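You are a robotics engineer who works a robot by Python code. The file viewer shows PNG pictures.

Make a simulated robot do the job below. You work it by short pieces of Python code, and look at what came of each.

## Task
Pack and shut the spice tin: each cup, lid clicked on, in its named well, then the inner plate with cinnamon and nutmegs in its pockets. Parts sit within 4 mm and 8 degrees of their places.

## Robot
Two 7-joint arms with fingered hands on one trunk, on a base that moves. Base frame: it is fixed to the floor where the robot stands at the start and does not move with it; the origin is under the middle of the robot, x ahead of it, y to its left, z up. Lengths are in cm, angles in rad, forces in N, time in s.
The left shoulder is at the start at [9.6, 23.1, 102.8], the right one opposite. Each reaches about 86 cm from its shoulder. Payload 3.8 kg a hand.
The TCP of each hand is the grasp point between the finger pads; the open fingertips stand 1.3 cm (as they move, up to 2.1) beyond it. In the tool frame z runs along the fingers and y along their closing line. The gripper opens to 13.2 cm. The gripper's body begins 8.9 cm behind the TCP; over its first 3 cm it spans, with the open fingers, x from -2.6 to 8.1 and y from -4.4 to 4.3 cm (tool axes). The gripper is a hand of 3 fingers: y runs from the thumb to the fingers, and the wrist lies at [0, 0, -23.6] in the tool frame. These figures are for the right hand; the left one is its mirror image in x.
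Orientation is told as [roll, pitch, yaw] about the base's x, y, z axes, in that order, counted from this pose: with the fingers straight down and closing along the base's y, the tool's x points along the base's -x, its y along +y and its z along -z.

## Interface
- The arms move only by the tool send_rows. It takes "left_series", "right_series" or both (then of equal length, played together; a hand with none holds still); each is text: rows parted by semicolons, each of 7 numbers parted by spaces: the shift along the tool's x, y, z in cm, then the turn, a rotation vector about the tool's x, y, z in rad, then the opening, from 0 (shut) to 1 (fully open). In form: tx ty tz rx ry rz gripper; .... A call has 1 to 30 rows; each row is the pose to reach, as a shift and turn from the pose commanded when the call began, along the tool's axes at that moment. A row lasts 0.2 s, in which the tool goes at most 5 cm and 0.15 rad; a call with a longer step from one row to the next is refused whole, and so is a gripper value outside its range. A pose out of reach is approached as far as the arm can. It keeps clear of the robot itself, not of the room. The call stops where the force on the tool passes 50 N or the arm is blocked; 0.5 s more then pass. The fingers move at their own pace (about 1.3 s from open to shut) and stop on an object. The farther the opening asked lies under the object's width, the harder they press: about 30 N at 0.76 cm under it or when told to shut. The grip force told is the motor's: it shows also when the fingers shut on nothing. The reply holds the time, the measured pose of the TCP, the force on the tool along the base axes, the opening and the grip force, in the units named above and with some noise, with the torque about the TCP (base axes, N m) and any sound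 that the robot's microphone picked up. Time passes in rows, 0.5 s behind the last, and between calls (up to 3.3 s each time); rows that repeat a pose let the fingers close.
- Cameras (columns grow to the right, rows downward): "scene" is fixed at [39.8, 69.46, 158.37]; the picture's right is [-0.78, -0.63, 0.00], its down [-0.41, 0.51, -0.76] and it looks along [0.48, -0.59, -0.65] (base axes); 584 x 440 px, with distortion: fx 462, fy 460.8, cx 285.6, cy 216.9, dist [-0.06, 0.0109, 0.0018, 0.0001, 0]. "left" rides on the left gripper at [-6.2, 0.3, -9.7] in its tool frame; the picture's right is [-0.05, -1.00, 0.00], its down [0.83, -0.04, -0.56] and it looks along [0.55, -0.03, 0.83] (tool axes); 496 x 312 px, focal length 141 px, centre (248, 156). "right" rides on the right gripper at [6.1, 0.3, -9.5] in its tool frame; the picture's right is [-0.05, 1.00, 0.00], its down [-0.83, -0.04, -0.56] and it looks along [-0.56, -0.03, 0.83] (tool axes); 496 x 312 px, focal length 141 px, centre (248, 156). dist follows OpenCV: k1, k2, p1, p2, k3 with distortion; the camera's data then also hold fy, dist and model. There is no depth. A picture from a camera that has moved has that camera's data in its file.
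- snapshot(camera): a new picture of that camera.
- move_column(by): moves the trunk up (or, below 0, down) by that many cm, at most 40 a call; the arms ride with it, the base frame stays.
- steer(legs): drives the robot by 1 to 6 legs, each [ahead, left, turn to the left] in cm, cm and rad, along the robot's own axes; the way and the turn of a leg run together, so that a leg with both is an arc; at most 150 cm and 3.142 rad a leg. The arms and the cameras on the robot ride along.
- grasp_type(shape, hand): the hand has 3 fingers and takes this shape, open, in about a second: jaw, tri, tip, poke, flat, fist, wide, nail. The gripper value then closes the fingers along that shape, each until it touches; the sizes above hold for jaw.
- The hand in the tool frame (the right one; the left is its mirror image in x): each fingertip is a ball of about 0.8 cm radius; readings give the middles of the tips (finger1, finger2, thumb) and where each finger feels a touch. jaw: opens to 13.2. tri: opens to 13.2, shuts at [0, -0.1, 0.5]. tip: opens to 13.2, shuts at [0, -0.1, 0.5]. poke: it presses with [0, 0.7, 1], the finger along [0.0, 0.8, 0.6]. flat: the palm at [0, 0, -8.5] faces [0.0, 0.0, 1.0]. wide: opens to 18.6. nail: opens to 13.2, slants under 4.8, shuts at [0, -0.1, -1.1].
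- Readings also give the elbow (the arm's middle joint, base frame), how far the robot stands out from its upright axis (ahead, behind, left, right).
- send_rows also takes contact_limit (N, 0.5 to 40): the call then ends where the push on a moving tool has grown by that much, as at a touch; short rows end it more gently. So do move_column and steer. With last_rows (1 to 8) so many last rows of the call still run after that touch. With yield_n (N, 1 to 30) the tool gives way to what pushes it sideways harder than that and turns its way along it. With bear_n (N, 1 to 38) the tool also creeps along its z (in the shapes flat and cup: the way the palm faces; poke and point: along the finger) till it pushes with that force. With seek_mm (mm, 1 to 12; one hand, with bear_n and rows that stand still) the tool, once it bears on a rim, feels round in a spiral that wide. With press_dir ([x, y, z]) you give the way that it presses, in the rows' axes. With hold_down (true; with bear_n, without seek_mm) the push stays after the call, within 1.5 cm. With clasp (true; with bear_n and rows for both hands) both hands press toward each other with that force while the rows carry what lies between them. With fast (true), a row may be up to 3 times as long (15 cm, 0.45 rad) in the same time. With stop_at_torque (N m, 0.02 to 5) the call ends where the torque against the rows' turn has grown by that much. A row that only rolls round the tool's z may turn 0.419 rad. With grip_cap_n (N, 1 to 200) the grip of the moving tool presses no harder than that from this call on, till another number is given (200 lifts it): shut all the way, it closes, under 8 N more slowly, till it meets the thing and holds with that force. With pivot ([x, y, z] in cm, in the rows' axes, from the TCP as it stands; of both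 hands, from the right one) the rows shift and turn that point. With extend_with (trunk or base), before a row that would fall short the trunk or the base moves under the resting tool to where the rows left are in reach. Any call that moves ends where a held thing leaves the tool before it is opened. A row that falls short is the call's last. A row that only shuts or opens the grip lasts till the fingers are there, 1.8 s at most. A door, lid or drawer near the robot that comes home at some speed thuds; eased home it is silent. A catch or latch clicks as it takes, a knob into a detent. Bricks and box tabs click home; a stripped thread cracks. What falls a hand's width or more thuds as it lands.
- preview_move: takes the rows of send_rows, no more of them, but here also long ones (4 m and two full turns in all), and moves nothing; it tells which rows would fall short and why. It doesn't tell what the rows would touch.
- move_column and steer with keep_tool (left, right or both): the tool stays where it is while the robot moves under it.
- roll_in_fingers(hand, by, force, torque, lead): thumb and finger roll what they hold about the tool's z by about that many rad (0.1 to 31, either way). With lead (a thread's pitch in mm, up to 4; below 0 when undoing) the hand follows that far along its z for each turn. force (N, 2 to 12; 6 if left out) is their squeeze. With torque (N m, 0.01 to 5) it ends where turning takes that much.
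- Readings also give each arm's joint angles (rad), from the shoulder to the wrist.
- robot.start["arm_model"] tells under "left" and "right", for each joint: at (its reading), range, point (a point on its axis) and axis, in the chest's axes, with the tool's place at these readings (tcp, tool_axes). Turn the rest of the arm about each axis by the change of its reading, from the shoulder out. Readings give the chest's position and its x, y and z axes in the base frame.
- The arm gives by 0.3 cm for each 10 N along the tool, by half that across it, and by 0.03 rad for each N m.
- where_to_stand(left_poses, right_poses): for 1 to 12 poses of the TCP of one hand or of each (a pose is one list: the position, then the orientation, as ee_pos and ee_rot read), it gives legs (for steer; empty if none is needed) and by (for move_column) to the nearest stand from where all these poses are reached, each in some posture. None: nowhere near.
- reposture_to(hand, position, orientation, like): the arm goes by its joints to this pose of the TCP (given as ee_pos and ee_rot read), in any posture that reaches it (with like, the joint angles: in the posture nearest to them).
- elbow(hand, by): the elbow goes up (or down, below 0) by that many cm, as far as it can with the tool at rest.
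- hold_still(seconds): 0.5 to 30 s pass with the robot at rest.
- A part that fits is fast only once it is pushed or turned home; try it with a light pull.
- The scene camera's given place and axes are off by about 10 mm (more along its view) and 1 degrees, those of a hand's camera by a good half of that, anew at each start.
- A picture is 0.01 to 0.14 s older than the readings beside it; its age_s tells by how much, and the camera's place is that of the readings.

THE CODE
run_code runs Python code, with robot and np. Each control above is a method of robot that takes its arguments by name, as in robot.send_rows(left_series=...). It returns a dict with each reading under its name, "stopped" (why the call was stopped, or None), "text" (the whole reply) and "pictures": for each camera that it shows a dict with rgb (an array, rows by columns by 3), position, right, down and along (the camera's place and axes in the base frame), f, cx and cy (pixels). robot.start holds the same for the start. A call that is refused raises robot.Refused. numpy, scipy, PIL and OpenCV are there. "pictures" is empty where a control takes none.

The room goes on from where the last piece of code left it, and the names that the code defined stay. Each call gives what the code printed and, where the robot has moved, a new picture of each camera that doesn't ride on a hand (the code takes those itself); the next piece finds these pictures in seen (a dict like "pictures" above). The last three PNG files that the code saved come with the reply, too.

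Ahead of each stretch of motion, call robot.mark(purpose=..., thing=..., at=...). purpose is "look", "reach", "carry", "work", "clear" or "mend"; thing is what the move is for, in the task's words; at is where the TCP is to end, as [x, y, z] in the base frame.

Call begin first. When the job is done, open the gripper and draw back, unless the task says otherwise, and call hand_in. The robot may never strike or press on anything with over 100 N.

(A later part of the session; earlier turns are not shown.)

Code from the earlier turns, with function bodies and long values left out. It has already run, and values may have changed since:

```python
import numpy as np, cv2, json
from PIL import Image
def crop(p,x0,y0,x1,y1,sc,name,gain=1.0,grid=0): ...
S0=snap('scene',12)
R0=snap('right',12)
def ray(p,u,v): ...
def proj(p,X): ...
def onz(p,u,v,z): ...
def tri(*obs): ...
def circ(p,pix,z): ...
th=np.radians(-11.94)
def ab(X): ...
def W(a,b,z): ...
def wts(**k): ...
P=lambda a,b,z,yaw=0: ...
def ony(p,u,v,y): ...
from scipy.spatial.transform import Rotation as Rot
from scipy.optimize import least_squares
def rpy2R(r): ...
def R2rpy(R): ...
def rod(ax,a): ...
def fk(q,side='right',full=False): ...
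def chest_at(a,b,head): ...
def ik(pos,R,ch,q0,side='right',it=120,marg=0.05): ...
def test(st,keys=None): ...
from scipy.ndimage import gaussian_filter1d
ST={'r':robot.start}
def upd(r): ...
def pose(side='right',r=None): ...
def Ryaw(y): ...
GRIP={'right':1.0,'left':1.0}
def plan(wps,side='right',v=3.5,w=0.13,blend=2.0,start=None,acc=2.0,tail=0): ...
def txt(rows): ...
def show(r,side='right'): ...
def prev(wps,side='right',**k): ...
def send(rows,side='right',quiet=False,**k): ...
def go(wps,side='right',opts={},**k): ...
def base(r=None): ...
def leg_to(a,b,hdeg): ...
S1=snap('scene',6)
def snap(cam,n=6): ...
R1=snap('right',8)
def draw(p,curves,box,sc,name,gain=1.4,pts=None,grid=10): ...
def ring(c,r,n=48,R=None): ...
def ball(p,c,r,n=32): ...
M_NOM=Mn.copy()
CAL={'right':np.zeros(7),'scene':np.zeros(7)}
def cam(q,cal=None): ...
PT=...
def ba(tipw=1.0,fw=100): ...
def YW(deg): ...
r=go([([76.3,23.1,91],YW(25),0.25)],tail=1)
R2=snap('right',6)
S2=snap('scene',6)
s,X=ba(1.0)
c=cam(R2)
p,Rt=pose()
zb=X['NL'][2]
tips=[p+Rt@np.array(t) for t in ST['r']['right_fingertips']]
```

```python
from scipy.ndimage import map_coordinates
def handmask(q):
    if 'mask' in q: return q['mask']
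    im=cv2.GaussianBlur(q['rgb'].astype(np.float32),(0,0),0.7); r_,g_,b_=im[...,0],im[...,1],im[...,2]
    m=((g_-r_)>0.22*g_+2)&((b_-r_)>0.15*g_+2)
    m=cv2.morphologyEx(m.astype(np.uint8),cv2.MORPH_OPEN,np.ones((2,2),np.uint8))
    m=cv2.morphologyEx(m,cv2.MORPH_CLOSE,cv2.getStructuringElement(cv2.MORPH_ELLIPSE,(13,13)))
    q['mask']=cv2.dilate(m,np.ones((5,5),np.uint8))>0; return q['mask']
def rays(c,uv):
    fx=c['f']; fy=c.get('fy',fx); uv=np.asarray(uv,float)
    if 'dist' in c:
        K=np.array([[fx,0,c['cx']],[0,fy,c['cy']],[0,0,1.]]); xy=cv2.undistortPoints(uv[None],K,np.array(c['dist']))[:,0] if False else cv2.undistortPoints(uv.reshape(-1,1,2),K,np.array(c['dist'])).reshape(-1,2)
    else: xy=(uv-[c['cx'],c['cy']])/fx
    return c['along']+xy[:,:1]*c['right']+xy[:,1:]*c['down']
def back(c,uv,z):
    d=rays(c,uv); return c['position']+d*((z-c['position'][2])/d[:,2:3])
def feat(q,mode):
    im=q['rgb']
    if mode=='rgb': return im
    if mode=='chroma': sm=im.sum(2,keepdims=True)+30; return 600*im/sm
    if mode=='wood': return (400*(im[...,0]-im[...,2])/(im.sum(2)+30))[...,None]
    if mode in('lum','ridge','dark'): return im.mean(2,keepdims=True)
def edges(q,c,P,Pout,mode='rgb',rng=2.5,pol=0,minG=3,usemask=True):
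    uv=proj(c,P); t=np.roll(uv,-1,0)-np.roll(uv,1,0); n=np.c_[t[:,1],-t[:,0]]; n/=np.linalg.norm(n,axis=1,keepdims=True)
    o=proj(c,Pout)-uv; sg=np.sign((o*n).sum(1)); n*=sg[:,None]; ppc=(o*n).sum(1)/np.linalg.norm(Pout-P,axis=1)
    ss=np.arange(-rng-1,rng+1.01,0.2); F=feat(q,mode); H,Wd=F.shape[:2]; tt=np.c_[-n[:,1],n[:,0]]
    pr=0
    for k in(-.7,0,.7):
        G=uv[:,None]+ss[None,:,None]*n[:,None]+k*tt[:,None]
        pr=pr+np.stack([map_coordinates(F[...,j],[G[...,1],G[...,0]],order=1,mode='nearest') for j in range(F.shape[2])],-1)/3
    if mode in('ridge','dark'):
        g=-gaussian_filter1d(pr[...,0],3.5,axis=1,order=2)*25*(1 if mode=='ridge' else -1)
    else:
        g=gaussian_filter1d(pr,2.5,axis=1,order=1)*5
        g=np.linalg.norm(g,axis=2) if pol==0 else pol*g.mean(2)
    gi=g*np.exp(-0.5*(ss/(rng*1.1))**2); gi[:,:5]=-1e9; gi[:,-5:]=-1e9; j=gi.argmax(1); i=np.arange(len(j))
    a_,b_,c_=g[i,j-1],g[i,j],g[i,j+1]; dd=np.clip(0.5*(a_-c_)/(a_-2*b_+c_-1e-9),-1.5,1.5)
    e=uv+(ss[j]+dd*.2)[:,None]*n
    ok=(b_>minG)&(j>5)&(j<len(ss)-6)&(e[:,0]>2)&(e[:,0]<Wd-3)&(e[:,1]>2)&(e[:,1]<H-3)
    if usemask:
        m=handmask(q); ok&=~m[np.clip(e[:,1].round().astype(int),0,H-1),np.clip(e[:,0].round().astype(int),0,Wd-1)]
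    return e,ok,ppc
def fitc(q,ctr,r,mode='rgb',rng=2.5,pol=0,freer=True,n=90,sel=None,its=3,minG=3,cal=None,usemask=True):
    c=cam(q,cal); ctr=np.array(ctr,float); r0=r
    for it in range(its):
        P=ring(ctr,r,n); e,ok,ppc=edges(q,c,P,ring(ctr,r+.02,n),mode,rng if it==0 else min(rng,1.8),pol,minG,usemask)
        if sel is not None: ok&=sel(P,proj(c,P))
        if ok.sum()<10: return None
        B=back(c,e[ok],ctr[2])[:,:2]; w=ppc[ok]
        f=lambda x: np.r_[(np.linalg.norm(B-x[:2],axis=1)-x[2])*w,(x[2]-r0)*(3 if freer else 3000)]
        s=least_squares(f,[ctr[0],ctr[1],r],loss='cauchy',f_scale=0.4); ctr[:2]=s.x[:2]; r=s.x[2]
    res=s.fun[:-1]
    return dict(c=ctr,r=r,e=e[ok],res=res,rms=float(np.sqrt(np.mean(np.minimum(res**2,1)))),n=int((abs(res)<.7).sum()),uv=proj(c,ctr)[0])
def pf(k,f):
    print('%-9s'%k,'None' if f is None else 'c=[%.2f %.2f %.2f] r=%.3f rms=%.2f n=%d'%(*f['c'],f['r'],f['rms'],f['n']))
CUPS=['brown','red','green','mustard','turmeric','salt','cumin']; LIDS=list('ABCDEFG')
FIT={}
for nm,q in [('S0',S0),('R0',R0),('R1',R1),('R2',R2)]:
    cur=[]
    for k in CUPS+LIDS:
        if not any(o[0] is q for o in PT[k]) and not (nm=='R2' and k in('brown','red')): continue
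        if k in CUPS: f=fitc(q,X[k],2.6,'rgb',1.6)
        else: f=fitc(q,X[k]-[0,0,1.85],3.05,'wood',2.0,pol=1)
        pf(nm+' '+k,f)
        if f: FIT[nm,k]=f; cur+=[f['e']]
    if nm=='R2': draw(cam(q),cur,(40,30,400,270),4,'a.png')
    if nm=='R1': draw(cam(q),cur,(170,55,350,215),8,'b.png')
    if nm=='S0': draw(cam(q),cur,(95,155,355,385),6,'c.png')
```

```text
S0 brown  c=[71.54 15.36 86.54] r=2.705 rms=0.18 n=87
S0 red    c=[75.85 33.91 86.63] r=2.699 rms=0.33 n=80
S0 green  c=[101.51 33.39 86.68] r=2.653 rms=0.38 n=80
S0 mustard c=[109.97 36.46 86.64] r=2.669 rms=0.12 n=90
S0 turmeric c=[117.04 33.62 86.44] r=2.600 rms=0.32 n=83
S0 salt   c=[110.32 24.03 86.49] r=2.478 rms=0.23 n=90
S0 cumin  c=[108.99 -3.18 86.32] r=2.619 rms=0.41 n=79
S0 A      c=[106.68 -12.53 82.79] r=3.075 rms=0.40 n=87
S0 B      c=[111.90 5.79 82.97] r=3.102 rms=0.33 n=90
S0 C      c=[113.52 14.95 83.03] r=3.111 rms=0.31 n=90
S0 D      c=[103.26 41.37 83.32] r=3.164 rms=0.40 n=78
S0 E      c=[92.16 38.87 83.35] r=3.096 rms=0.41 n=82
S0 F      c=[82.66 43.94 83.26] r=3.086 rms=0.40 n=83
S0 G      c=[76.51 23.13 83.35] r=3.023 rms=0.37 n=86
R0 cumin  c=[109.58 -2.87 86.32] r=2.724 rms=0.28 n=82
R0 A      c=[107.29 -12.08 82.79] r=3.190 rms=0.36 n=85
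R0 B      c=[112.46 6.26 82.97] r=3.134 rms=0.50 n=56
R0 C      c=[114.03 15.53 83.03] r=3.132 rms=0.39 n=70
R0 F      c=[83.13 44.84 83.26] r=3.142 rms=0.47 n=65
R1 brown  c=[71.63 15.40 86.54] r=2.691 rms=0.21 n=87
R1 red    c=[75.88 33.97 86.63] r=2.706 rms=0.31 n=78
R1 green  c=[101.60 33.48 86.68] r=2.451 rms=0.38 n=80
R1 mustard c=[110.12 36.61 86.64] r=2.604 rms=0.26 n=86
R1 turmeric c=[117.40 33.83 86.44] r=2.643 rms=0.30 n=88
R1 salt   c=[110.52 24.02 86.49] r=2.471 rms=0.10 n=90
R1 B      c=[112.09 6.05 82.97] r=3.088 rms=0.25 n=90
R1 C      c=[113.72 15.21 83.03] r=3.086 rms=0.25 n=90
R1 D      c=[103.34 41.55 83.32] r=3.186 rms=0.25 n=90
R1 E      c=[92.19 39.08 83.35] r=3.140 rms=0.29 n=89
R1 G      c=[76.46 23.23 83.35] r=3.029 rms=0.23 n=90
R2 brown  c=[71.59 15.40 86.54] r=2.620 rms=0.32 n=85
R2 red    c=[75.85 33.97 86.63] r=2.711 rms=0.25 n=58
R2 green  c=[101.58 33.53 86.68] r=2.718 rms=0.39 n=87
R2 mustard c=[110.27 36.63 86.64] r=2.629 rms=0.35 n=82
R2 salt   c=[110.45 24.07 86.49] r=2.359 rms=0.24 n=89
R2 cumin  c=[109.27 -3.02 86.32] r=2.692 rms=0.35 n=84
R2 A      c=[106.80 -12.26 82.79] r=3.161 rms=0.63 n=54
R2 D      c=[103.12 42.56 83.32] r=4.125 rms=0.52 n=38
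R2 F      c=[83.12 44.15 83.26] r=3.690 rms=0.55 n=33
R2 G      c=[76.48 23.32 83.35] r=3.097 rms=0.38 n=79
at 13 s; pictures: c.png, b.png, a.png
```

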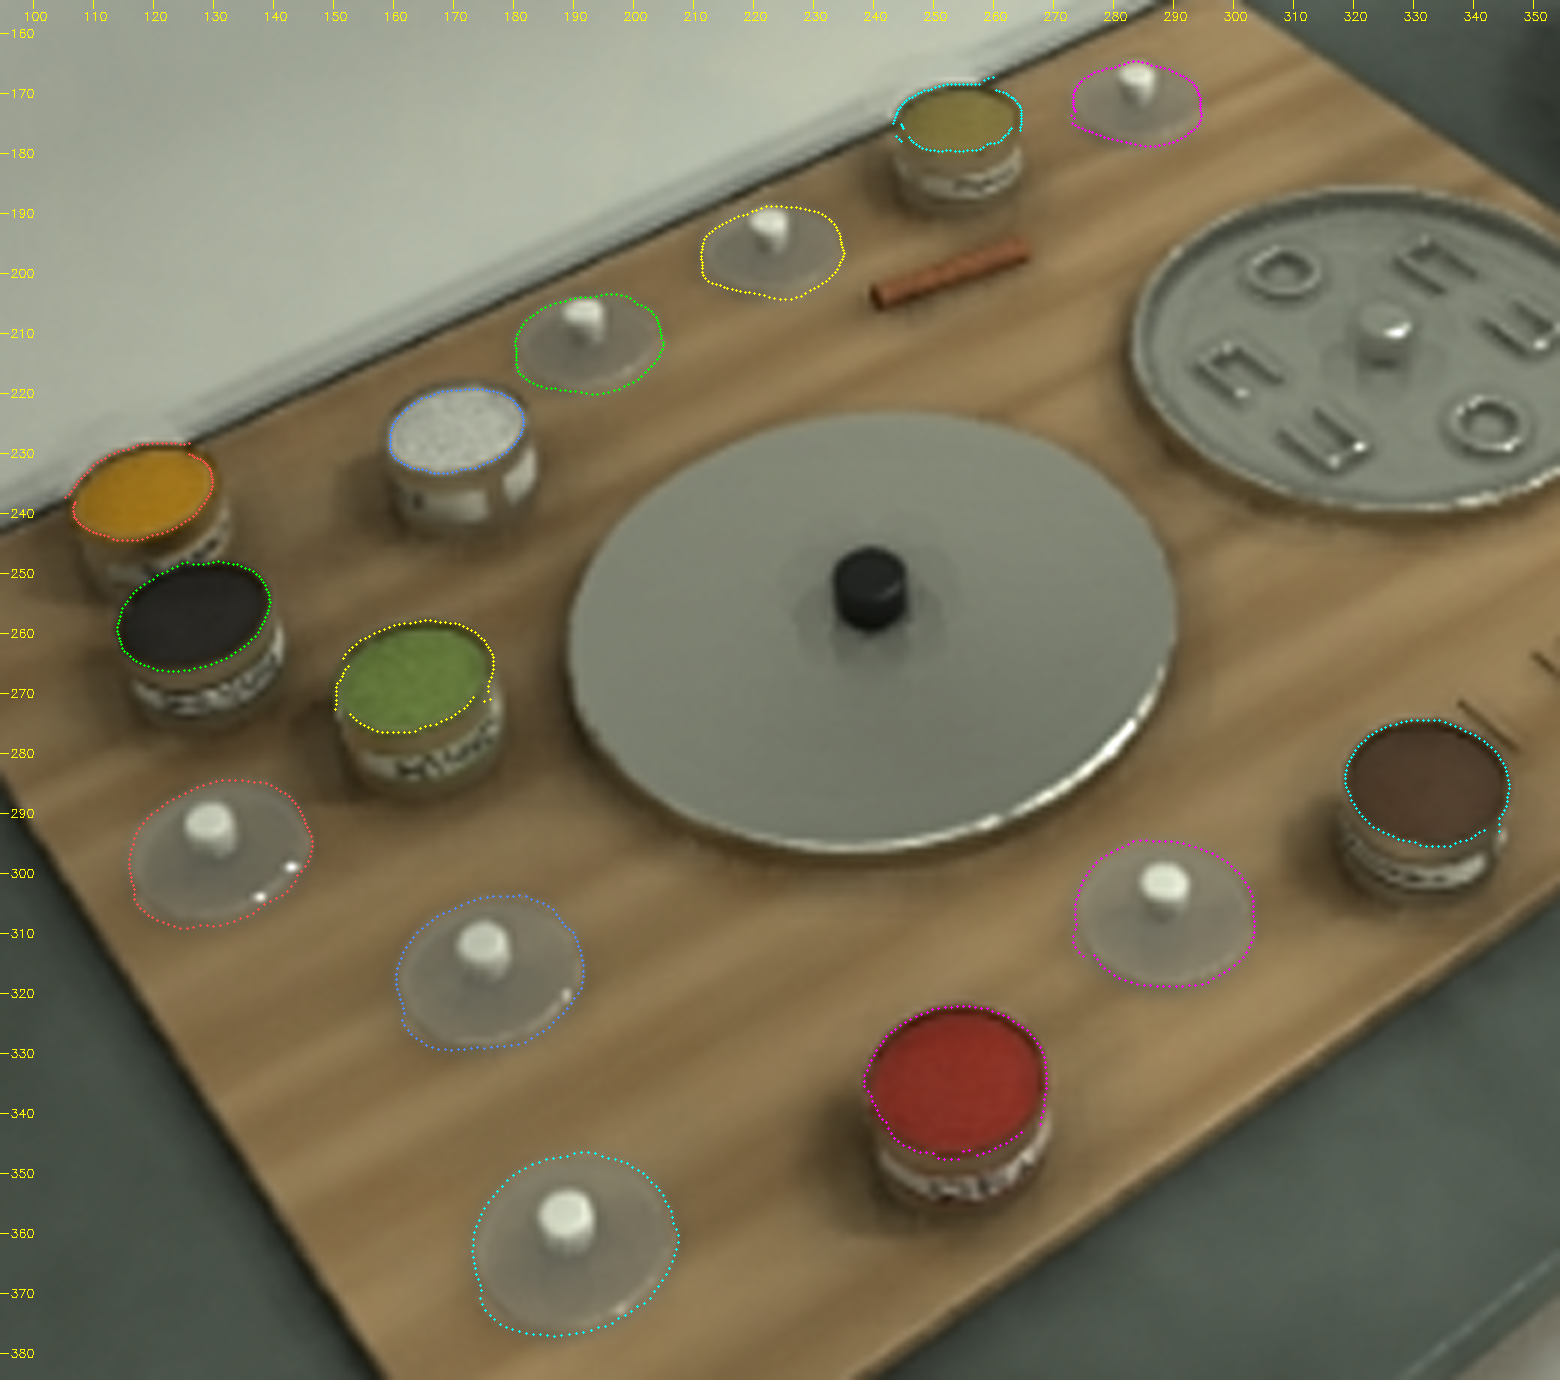

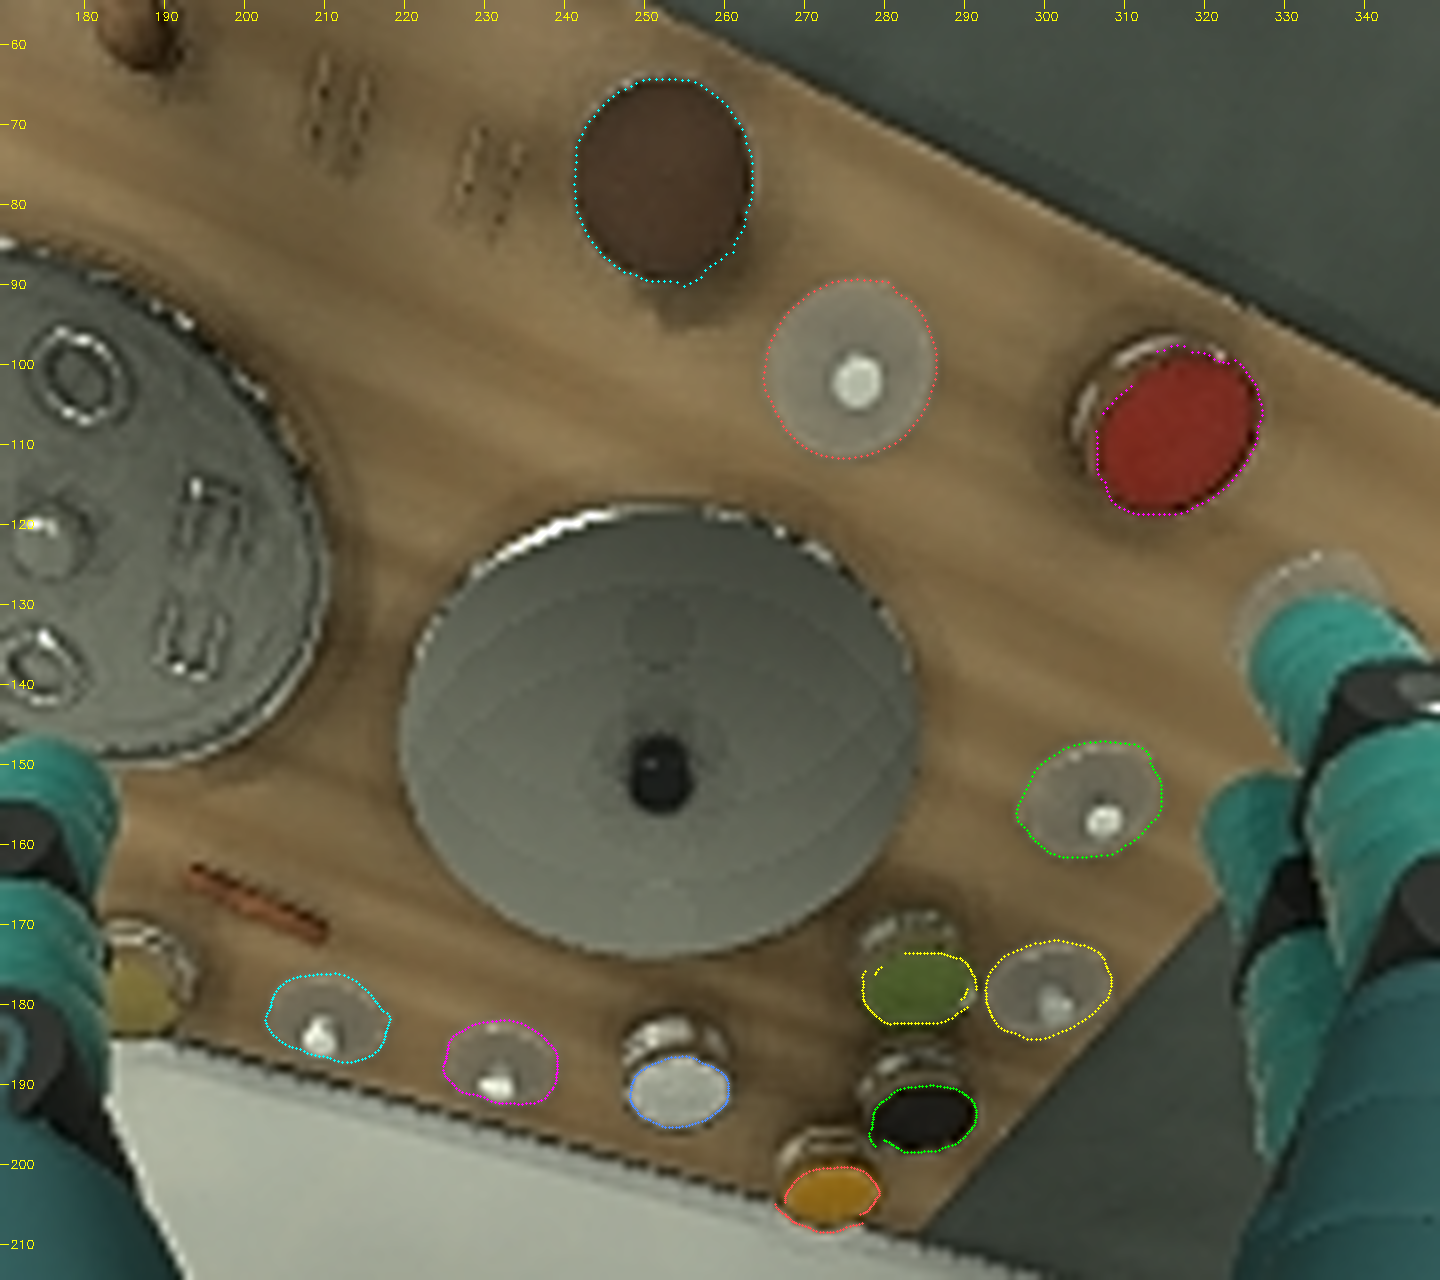

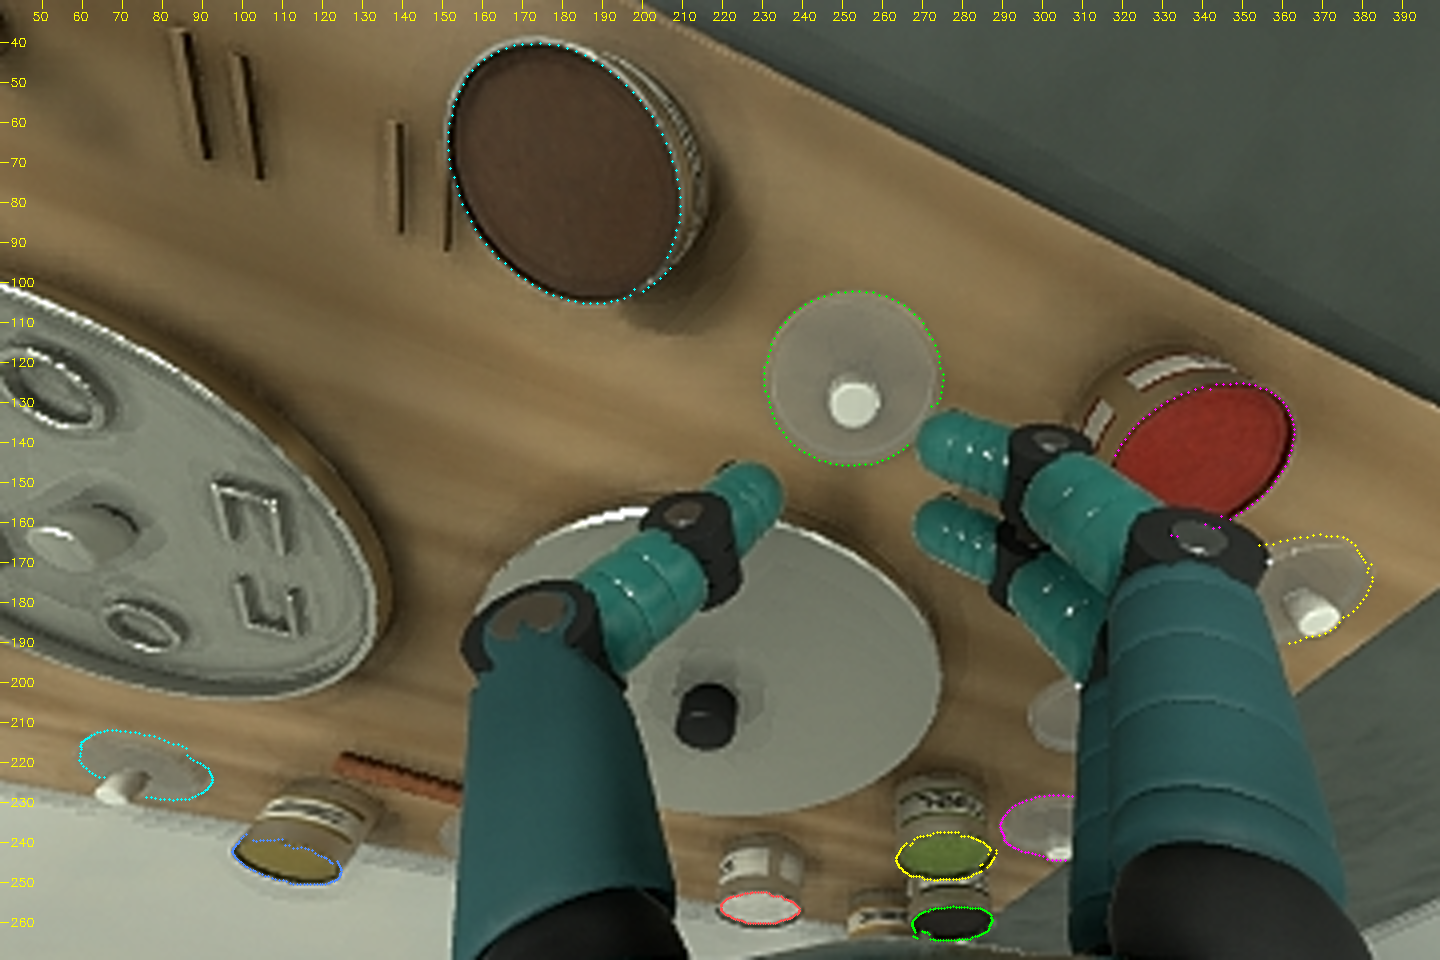

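```python
def lin(p_to,step,grip=None,R=None,side='right',start=None):
    p0,R0_=start or pose(side); d=np.array(p_to)-p0; n=max(1,int(np.ceil(np.linalg.norm(d)/step-1e-6)))
    rv=np.zeros(3) if R is None else Rot.from_matrix(R0_.T@R).as_rotvec()
    g=GRIP[side] if grip is None else grip
    return np.array([np.r_[R0_.T@d*k/n,rv*k/n,g] for k in range(1,n+1)])
Rg=YW(25); g=np.array([76.45,23.28,0])-Rg[:,1]*0.2
robot.mark(purpose='reach',thing='lid for the brown cup',at=[g[0],g[1],84.6])
r=go([([g[0],g[1],85.6],Rg,0.22)],v=2.0)
R3=snap('right',4)
r=send(lin([g[0],g[1],83.6],0.1,R=Rg),contact_limit=2.5)
print(r['text'])
R4=snap('right',4); S4=snap('scene',4)
crop(R3,170,90,340,200,8,'a.png',1.4,10);crop(R4,170,90,340,200,8,'b.png',1.4,10);crop(S4,250,250,350,340,10,'c.png',1.4,10);
```

```text
t=14.2 stop=None pos [76.49 22.97 85.6 ] ab [70.08 38.3 ] rot [0.002, -0.001, 0.226] F [0.2, -0.3, 0.5] gap 2.95 gf 0.0
   | right joints allow a turn about the tool's z of: [3.316, -2.793]
t=15.9 stop=stopped in row 6 (right hand): the force on the tool changed by as much as was asked; the commanded pose now lies on the row's line, as far along as the tool got pos [76.65 23.01 85.18] ab [70.23 38.37] rot [0.002, -0.001, 0.226] F [-0.2, 0.2, 1.1] gap 2.95 gf 0.0
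   | right joints allow a turn about the tool's z of: [3.316, -2.793]
   | stopped in row 6 (right hand): the force on the tool changed by as much as was asked; the commanded pose now lies on the row's line, as far along as the tool got
time: 15.9
left_ee_pos: [34.06, 56.01, 22.73]
left_ee_rot: [-0.001, 0.005, 1.725]
left_ft_force: [0.2, 0.2, 0.2]
left_wrist_torque: [0.02, 0.02, 0.0]
left_finger_gap: 4.02
left_grip_force: 0.0
left_shape: jaw
left_fingertips: [[-1.17, 2.7, 0.52], [1.18, 2.75, 0.44], [-0.01, -2.87, 0.34]]
left_joint angles: [0.204, 0.661, -0.796, 1.208, -2.861, 0.515, 0.714]
left_elbow: [23.73, 61.63, 73.91]
right_ee_pos: [76.65, 23.01, 85.18]
right_ee_rot: [0.002, -0.001, 0.226]
right_ft_force: [-0.2, 0.2, 1.1]
right_wrist_torque: [0.03, 0.04, -0.01]
right_finger_gap: 2.95
right_grip_force: 0.0
right_shape: jaw
right_fingertips: [[1.27, 2.26, 0.52], [-1.22, 2.27, 0.51], [-0.05, -2.43, 0.34]]
right_joint angles: [2.45, 1.047, -1.642, 2.018, 1.904, -1.354, -0.148]
right_elbow: [75.8, -6.24, 114.27]
right joints allow a turn about the tool's z of: [3.316, -2.793]
trunk travel left (down, up): [-30.9, 17.2]
robot x, y, heading: [32.16, 20.62, 0.226]
stands out: [48.3, 28.7, 49.8, 43.0]
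chest position: [37.15, 21.86, 101.06]
chest axes: [[0.8271, 0.1894, -0.5291], [-0.2233, 0.9748, 0.0], [0.5157, 0.1181, 0.8486]]
stopped in row 6 (right hand): the force on the tool changed by as much as was asked; the commanded pose now lies on the row's line, as far along as the tool got
at 16 s; pictures: scene, a.png, b.png, c.png
```

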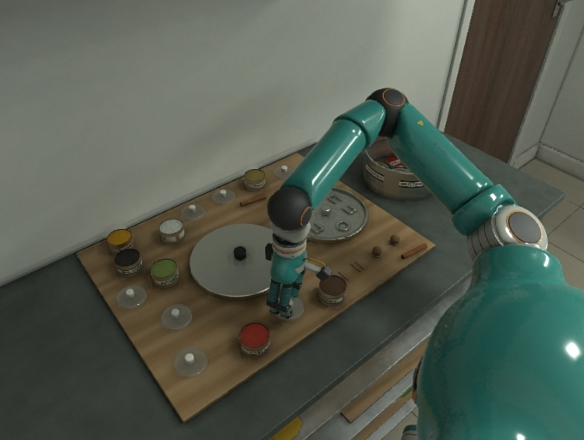

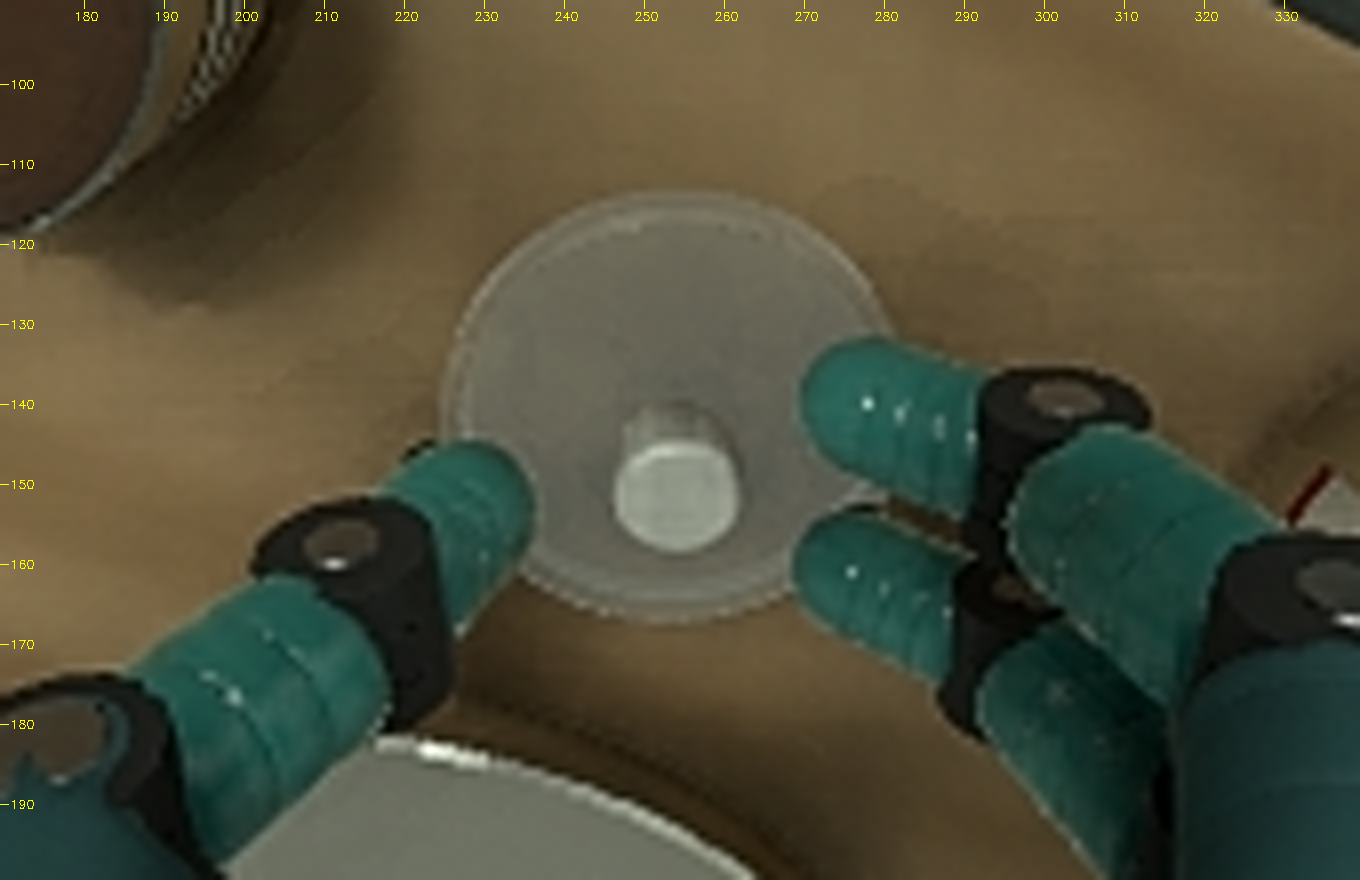

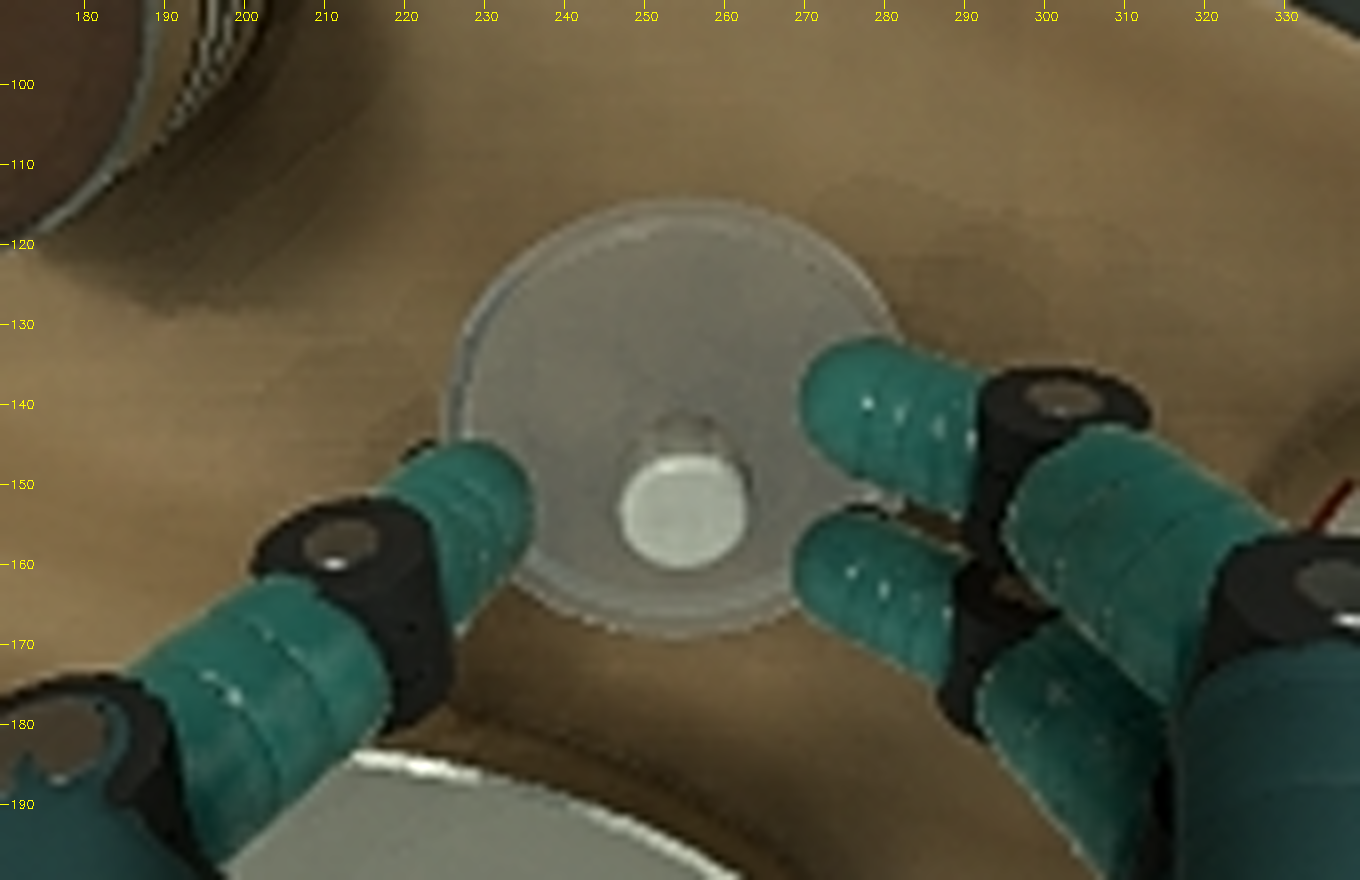

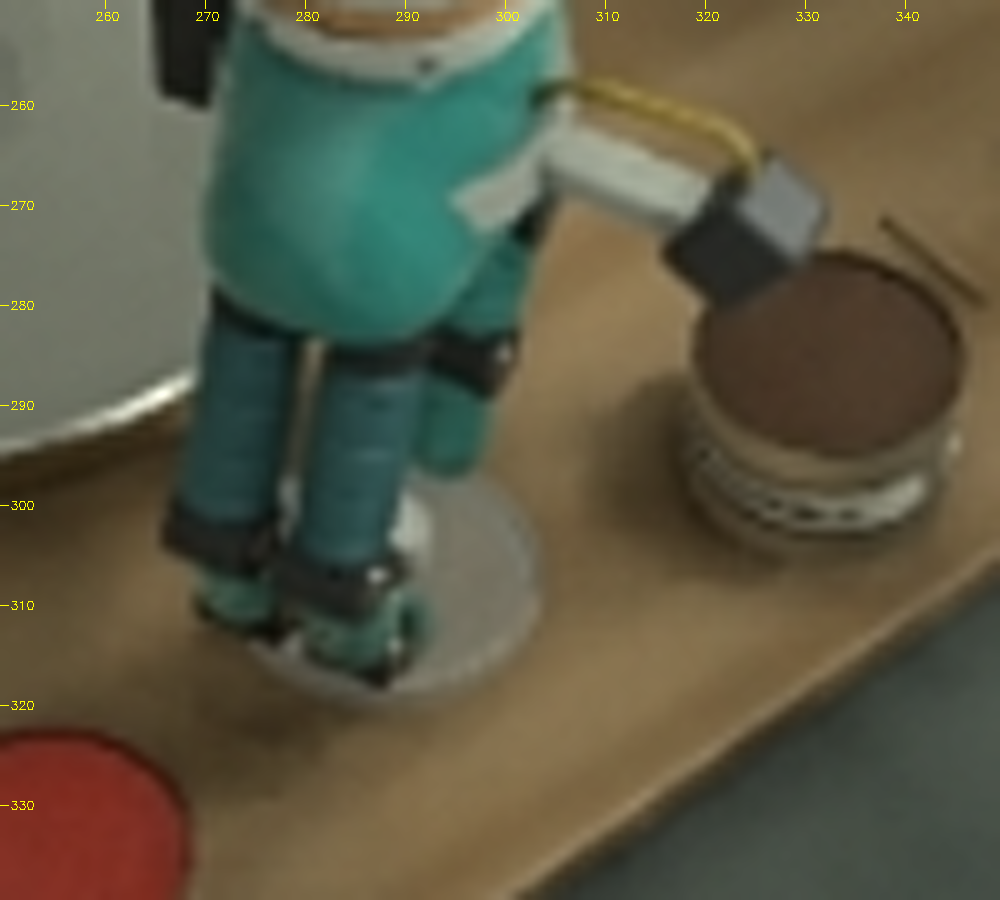

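```python
for z in [84.9,85.2,85.5]:
    for nm,q in [('R1',R1),('R2',R2),('R3',R3),('R4',R4),('S0',S0)]:
        pf(nm+' knob',fitc(q,[76.45,23.28,z],.75,'lum',2.0,pol=-1))
for z in [83.3,83.7]:
    for nm,q in [('R1',R1),('R2',R2),('R3',R3),('R4',R4),('S0',S0),('S4',S4)]:
        pf(nm+' lid',fitc(q,[76.45,23.28,z],3.05,'wood',2.5,pol=1))
im=np.hstack([crop(q,268,288,310,325,16,'a.png',1.6) for q in (S0,S4)]); Image.fromarray(im).save('a.png')
crop(R1,290,140,325,190,20,'b.png',1.6); crop(R2,50,200,140,260,14,'c.png',1.6);
```

```text
R1 knob   c=[76.44 23.24 84.90] r=0.791 rms=0.09 n=90
R2 knob   c=[76.50 23.32 84.90] r=0.776 rms=0.20 n=90
R3 knob   c=[76.49 23.06 84.90] r=0.762 rms=0.21 n=90
R4 knob   c=[76.59 23.16 84.90] r=0.759 rms=0.26 n=90
S0 knob   c=[76.50 23.07 84.90] r=0.743 rms=0.12 n=90
R1 knob   c=[76.38 23.17 85.20] r=0.785 rms=0.09 n=90
R2 knob   c=[76.37 23.29 85.20] r=0.762 rms=0.20 n=90
R3 knob   c=[76.30 23.01 85.20] r=0.742 rms=0.21 n=90
R4 knob   c=[76.39 23.10 85.20] r=0.738 rms=0.26 n=90
S0 knob   c=[76.35 23.26 85.20] r=0.740 rms=0.12 n=90
R1 knob   c=[76.32 23.10 85.50] r=0.779 rms=0.09 n=90
R2 knob   c=[76.24 23.25 85.50] r=0.749 rms=0.20 n=90
R3 knob   c=[76.12 22.96 85.50] r=0.722 rms=0.21 n=90
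R4 knob   c=[76.20 23.05 85.50] r=0.718 rms=0.26 n=90
S0 knob   c=[76.20 23.45 85.50] r=0.737 rms=0.12 n=90
R1 lid    c=[76.47 23.24 83.30] r=3.033 rms=0.23 n=90
R2 lid    c=[76.50 23.32 83.30] r=3.106 rms=0.38 n=79
R3 lid    c=[76.50 23.11 83.30] r=3.179 rms=0.49 n=46
R4 lid    c=[76.60 23.20 83.30] r=3.175 rms=0.48 n=45
S0 lid    c=[76.54 23.10 83.30] r=3.025 rms=0.37 n=86
S4 lid    c=[76.60 23.27 83.30] r=3.209 rms=0.40 n=50
R1 lid    c=[76.39 23.15 83.70] r=3.004 rms=0.23 n=90
R2 lid    c=[76.34 23.28 83.70] r=3.039 rms=0.38 n=79
R3 lid    c=[76.28 23.05 83.70] r=3.083 rms=0.49 n=45
R4 lid    c=[76.38 23.13 83.70] r=3.075 rms=0.48 n=45
S0 lid    c=[76.34 23.34 83.70] r=3.009 rms=0.37 n=85
S4 lid    c=[76.40 23.51 83.70] r=3.192 rms=0.40 n=50
at 16 s; pictures: a.png, b.png, c.png
```

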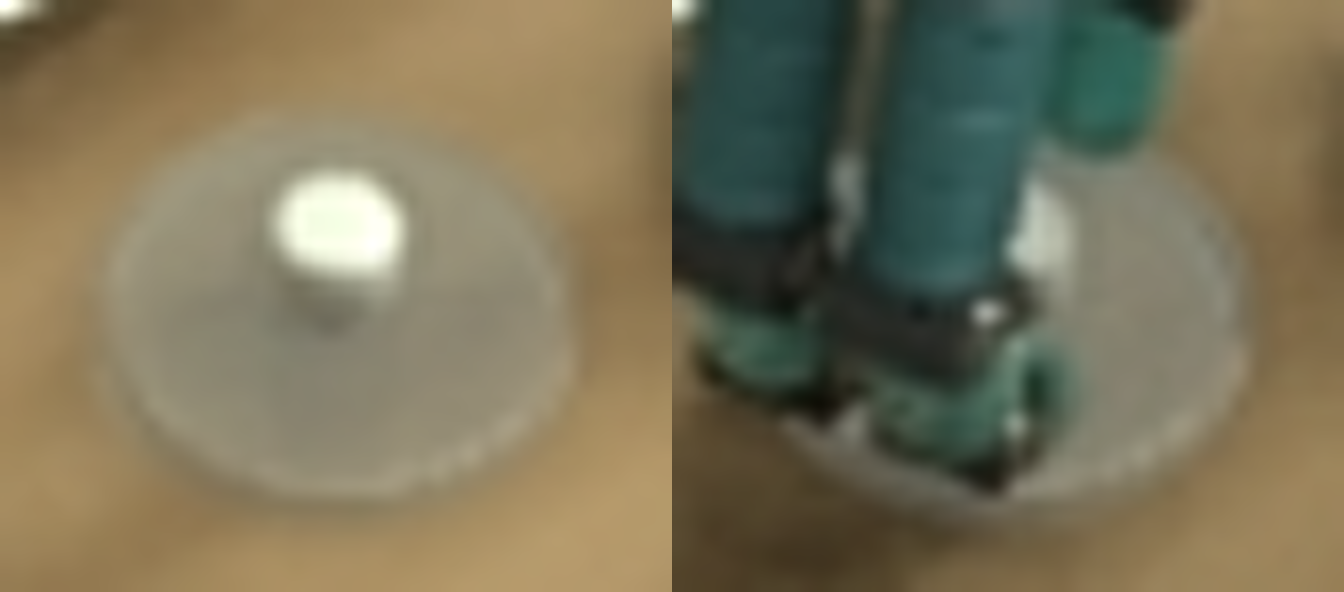

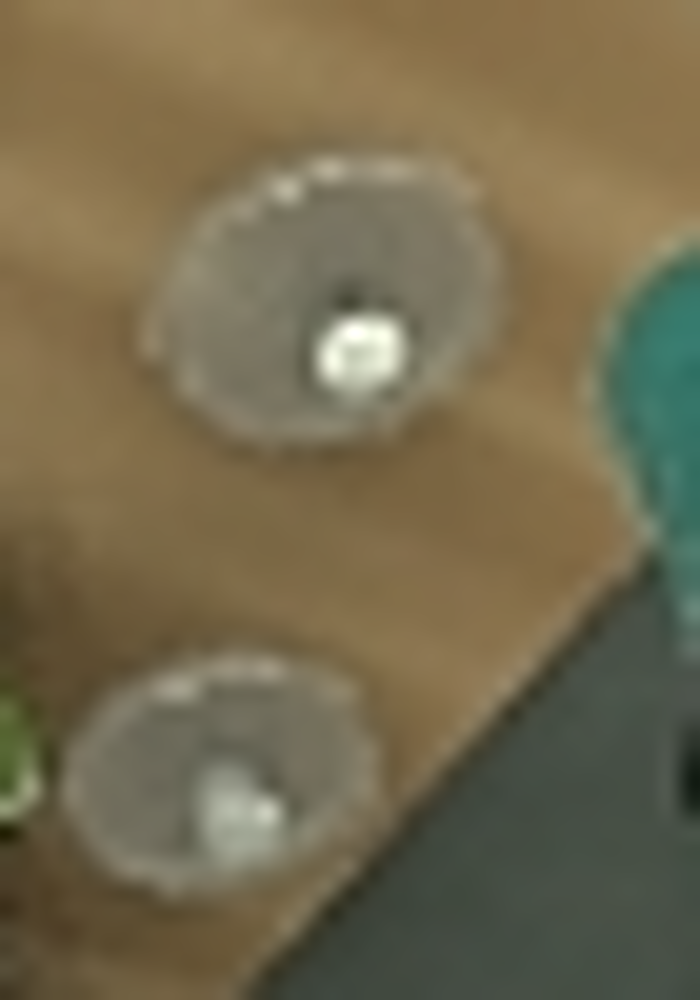

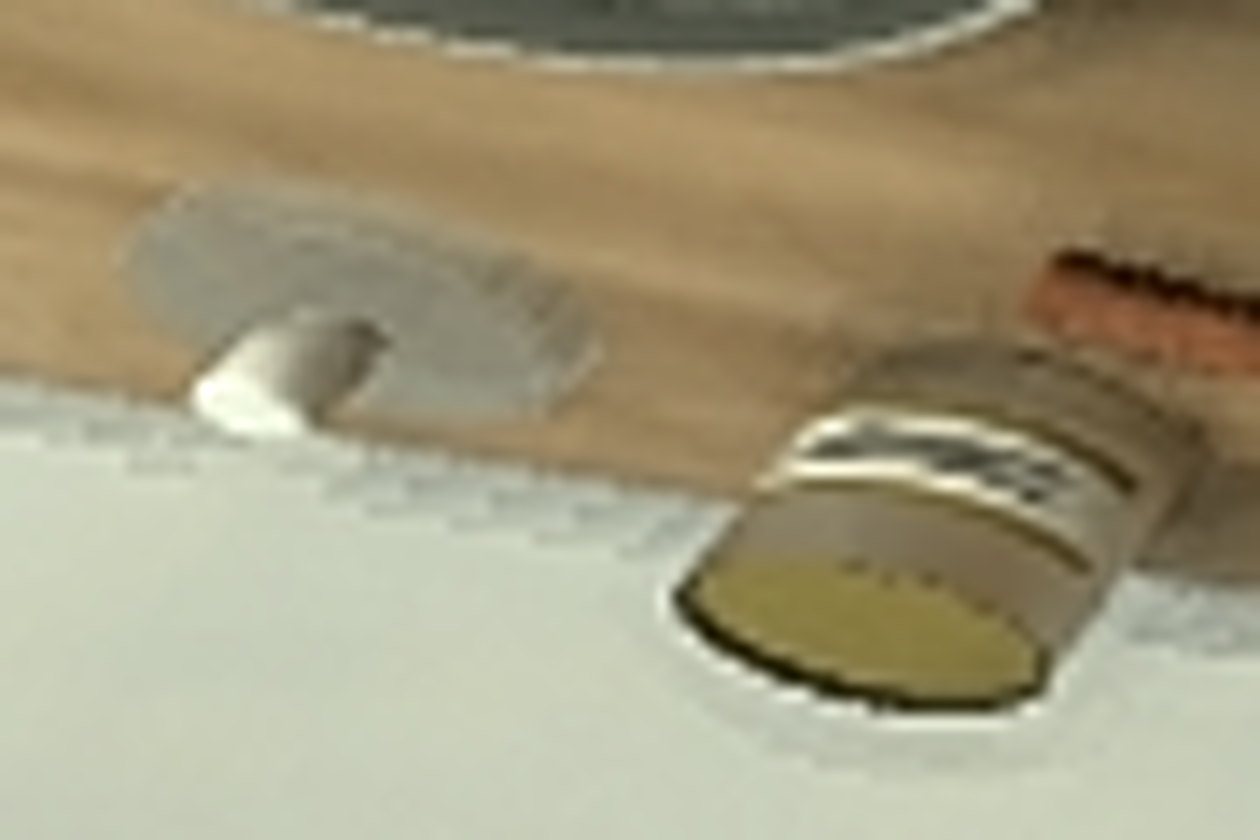

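```python
for nm,q in [('R0',R0),('R1',R1),('R2',R2),('R3',R3),('R4',R4)]:
    p,Rt=pose('right',q['read']); M=np.array([q['right'],q['down'],q['along']])@Rt
    print(nm,Rt.T@(q['position']-p),np.round(Rot.from_matrix(M@M_NOM.T).as_rotvec(),4).tolist(),q['read']['right_fingertips'])
def fitball(q,t,dirs,r=0.8):
    c=cam(q); p,Rt=q['T'] if 'T' in q else pose('right',q['read']); ctr=p+Rt@np.array(t); uv0=proj(c,ctr)[0]
    sh=np.zeros(2); 
    for it in range(3):
        c2=dict(c); c2['cx']=c['cx']+sh[0]; c2['cy']=c['cy']+sh[1]
        P=ball(c,ctr,r,72); e,ok,ppc=edges(q,c2,P,ball(c,ctr,r+.02,72),'lum',2.2,0,2,False)
        d=proj(c,P)-uv0; an=np.degrees(np.arctan2(d[:,1],d[:,0])); ok&=abs((an-dirs+180)%360-180)<75
        n=d/np.linalg.norm(d,axis=1,keepdims=True); y=((e-proj(c,P))*n).sum(1)
        s=least_squares(lambda x:(y-n@x[:2]-x[2])[ok].tolist()+[x[2]*3],[*sh,0],loss='cauchy',f_scale=.3); sh=s.x[:2]
    return uv0+sh,sh,s.x[2],e[ok]
cur=[]
for nm,q,dirs in [('R1',R1,[-130,-170,-40]),('R2',R2,[-175,180,-20]),('R3',R3,[-175,180,-20])]:
    cur=[]
    for t,d in zip(q['read']['right_fingertips'],dirs):
        o=fitball(q,t,d); print(nm,t,o[0],o[1],round(o[2],2)); cur.append(o[3])
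    if nm=='R1': draw(cam(q),cur,(150,115,360,185),7,'a.png')
    if nm=='R3': draw(cam(q),cur,(200,115,310,185),12,'b.png')
```

```text
R0 [ 6.26  0.17 -9.39] [0.0, 0.0001, 0.0023] [[1.28, 7.4, 0.53], [-1.25, 7.34, 0.55], [0.0, -7.48, 0.46]]
R1 [ 6.2   0.34 -9.6 ] [0.0, 0.0, 0.0] [[1.28, 7.4, 0.53], [-1.25, 7.34, 0.55], [0.0, -7.48, 0.46]]
R2 [ 6.26  0.06 -9.58] [-0.0013, 0.001, 0.0019] [[1.16, 2.08, 0.43], [-1.23, 2.09, 0.42], [0.02, -2.41, 0.37]]
R3 [ 6.19  0.42 -9.64] [-0.0014, 0.0026, 0.0015] [[1.27, 2.26, 0.52], [-1.22, 2.27, 0.51], [-0.05, -2.43, 0.34]]
R4 [ 6.06  0.31 -9.62] [0.0006, 0.0006, 0.0019] [[1.27, 2.26, 0.52], [-1.22, 2.27, 0.51], [-0.05, -2.43, 0.34]]
R1 [1.28, 7.4, 0.53] [335.91 137.54] [-0.65  0.56] 0.01
R1 [-1.25, 7.34, 0.55] [328.81 159.13] [ 0.82 -0.91] 0.03
R1 [0.0, -7.48, 0.46] [173.31 156.68] [-1.66  0.75] 1.84
R2 [1.16, 2.08, 0.43] [276.65 140.54] [ 0.34 -0.66] -0.85
R2 [-1.23, 2.09, 0.42] [276.51 161.26] [ 1.71 -1.42] -0.0
R2 [0.02, -2.41, 0.37] [226.35 154.24] [-1.36  0.05] 0.6
R3 [1.27, 2.26, 0.52] [278.55 139.98] [0.3  0.43] -0.05
R3 [-1.22, 2.27, 0.51] [276.08 160.56] [-0.4  -1.42] -0.67
R3 [-0.05, -2.43, 0.34] [227.17 153.69] [-0.39 -1.31] 0.86
at 16 s; pictures: a.png, b.png
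```

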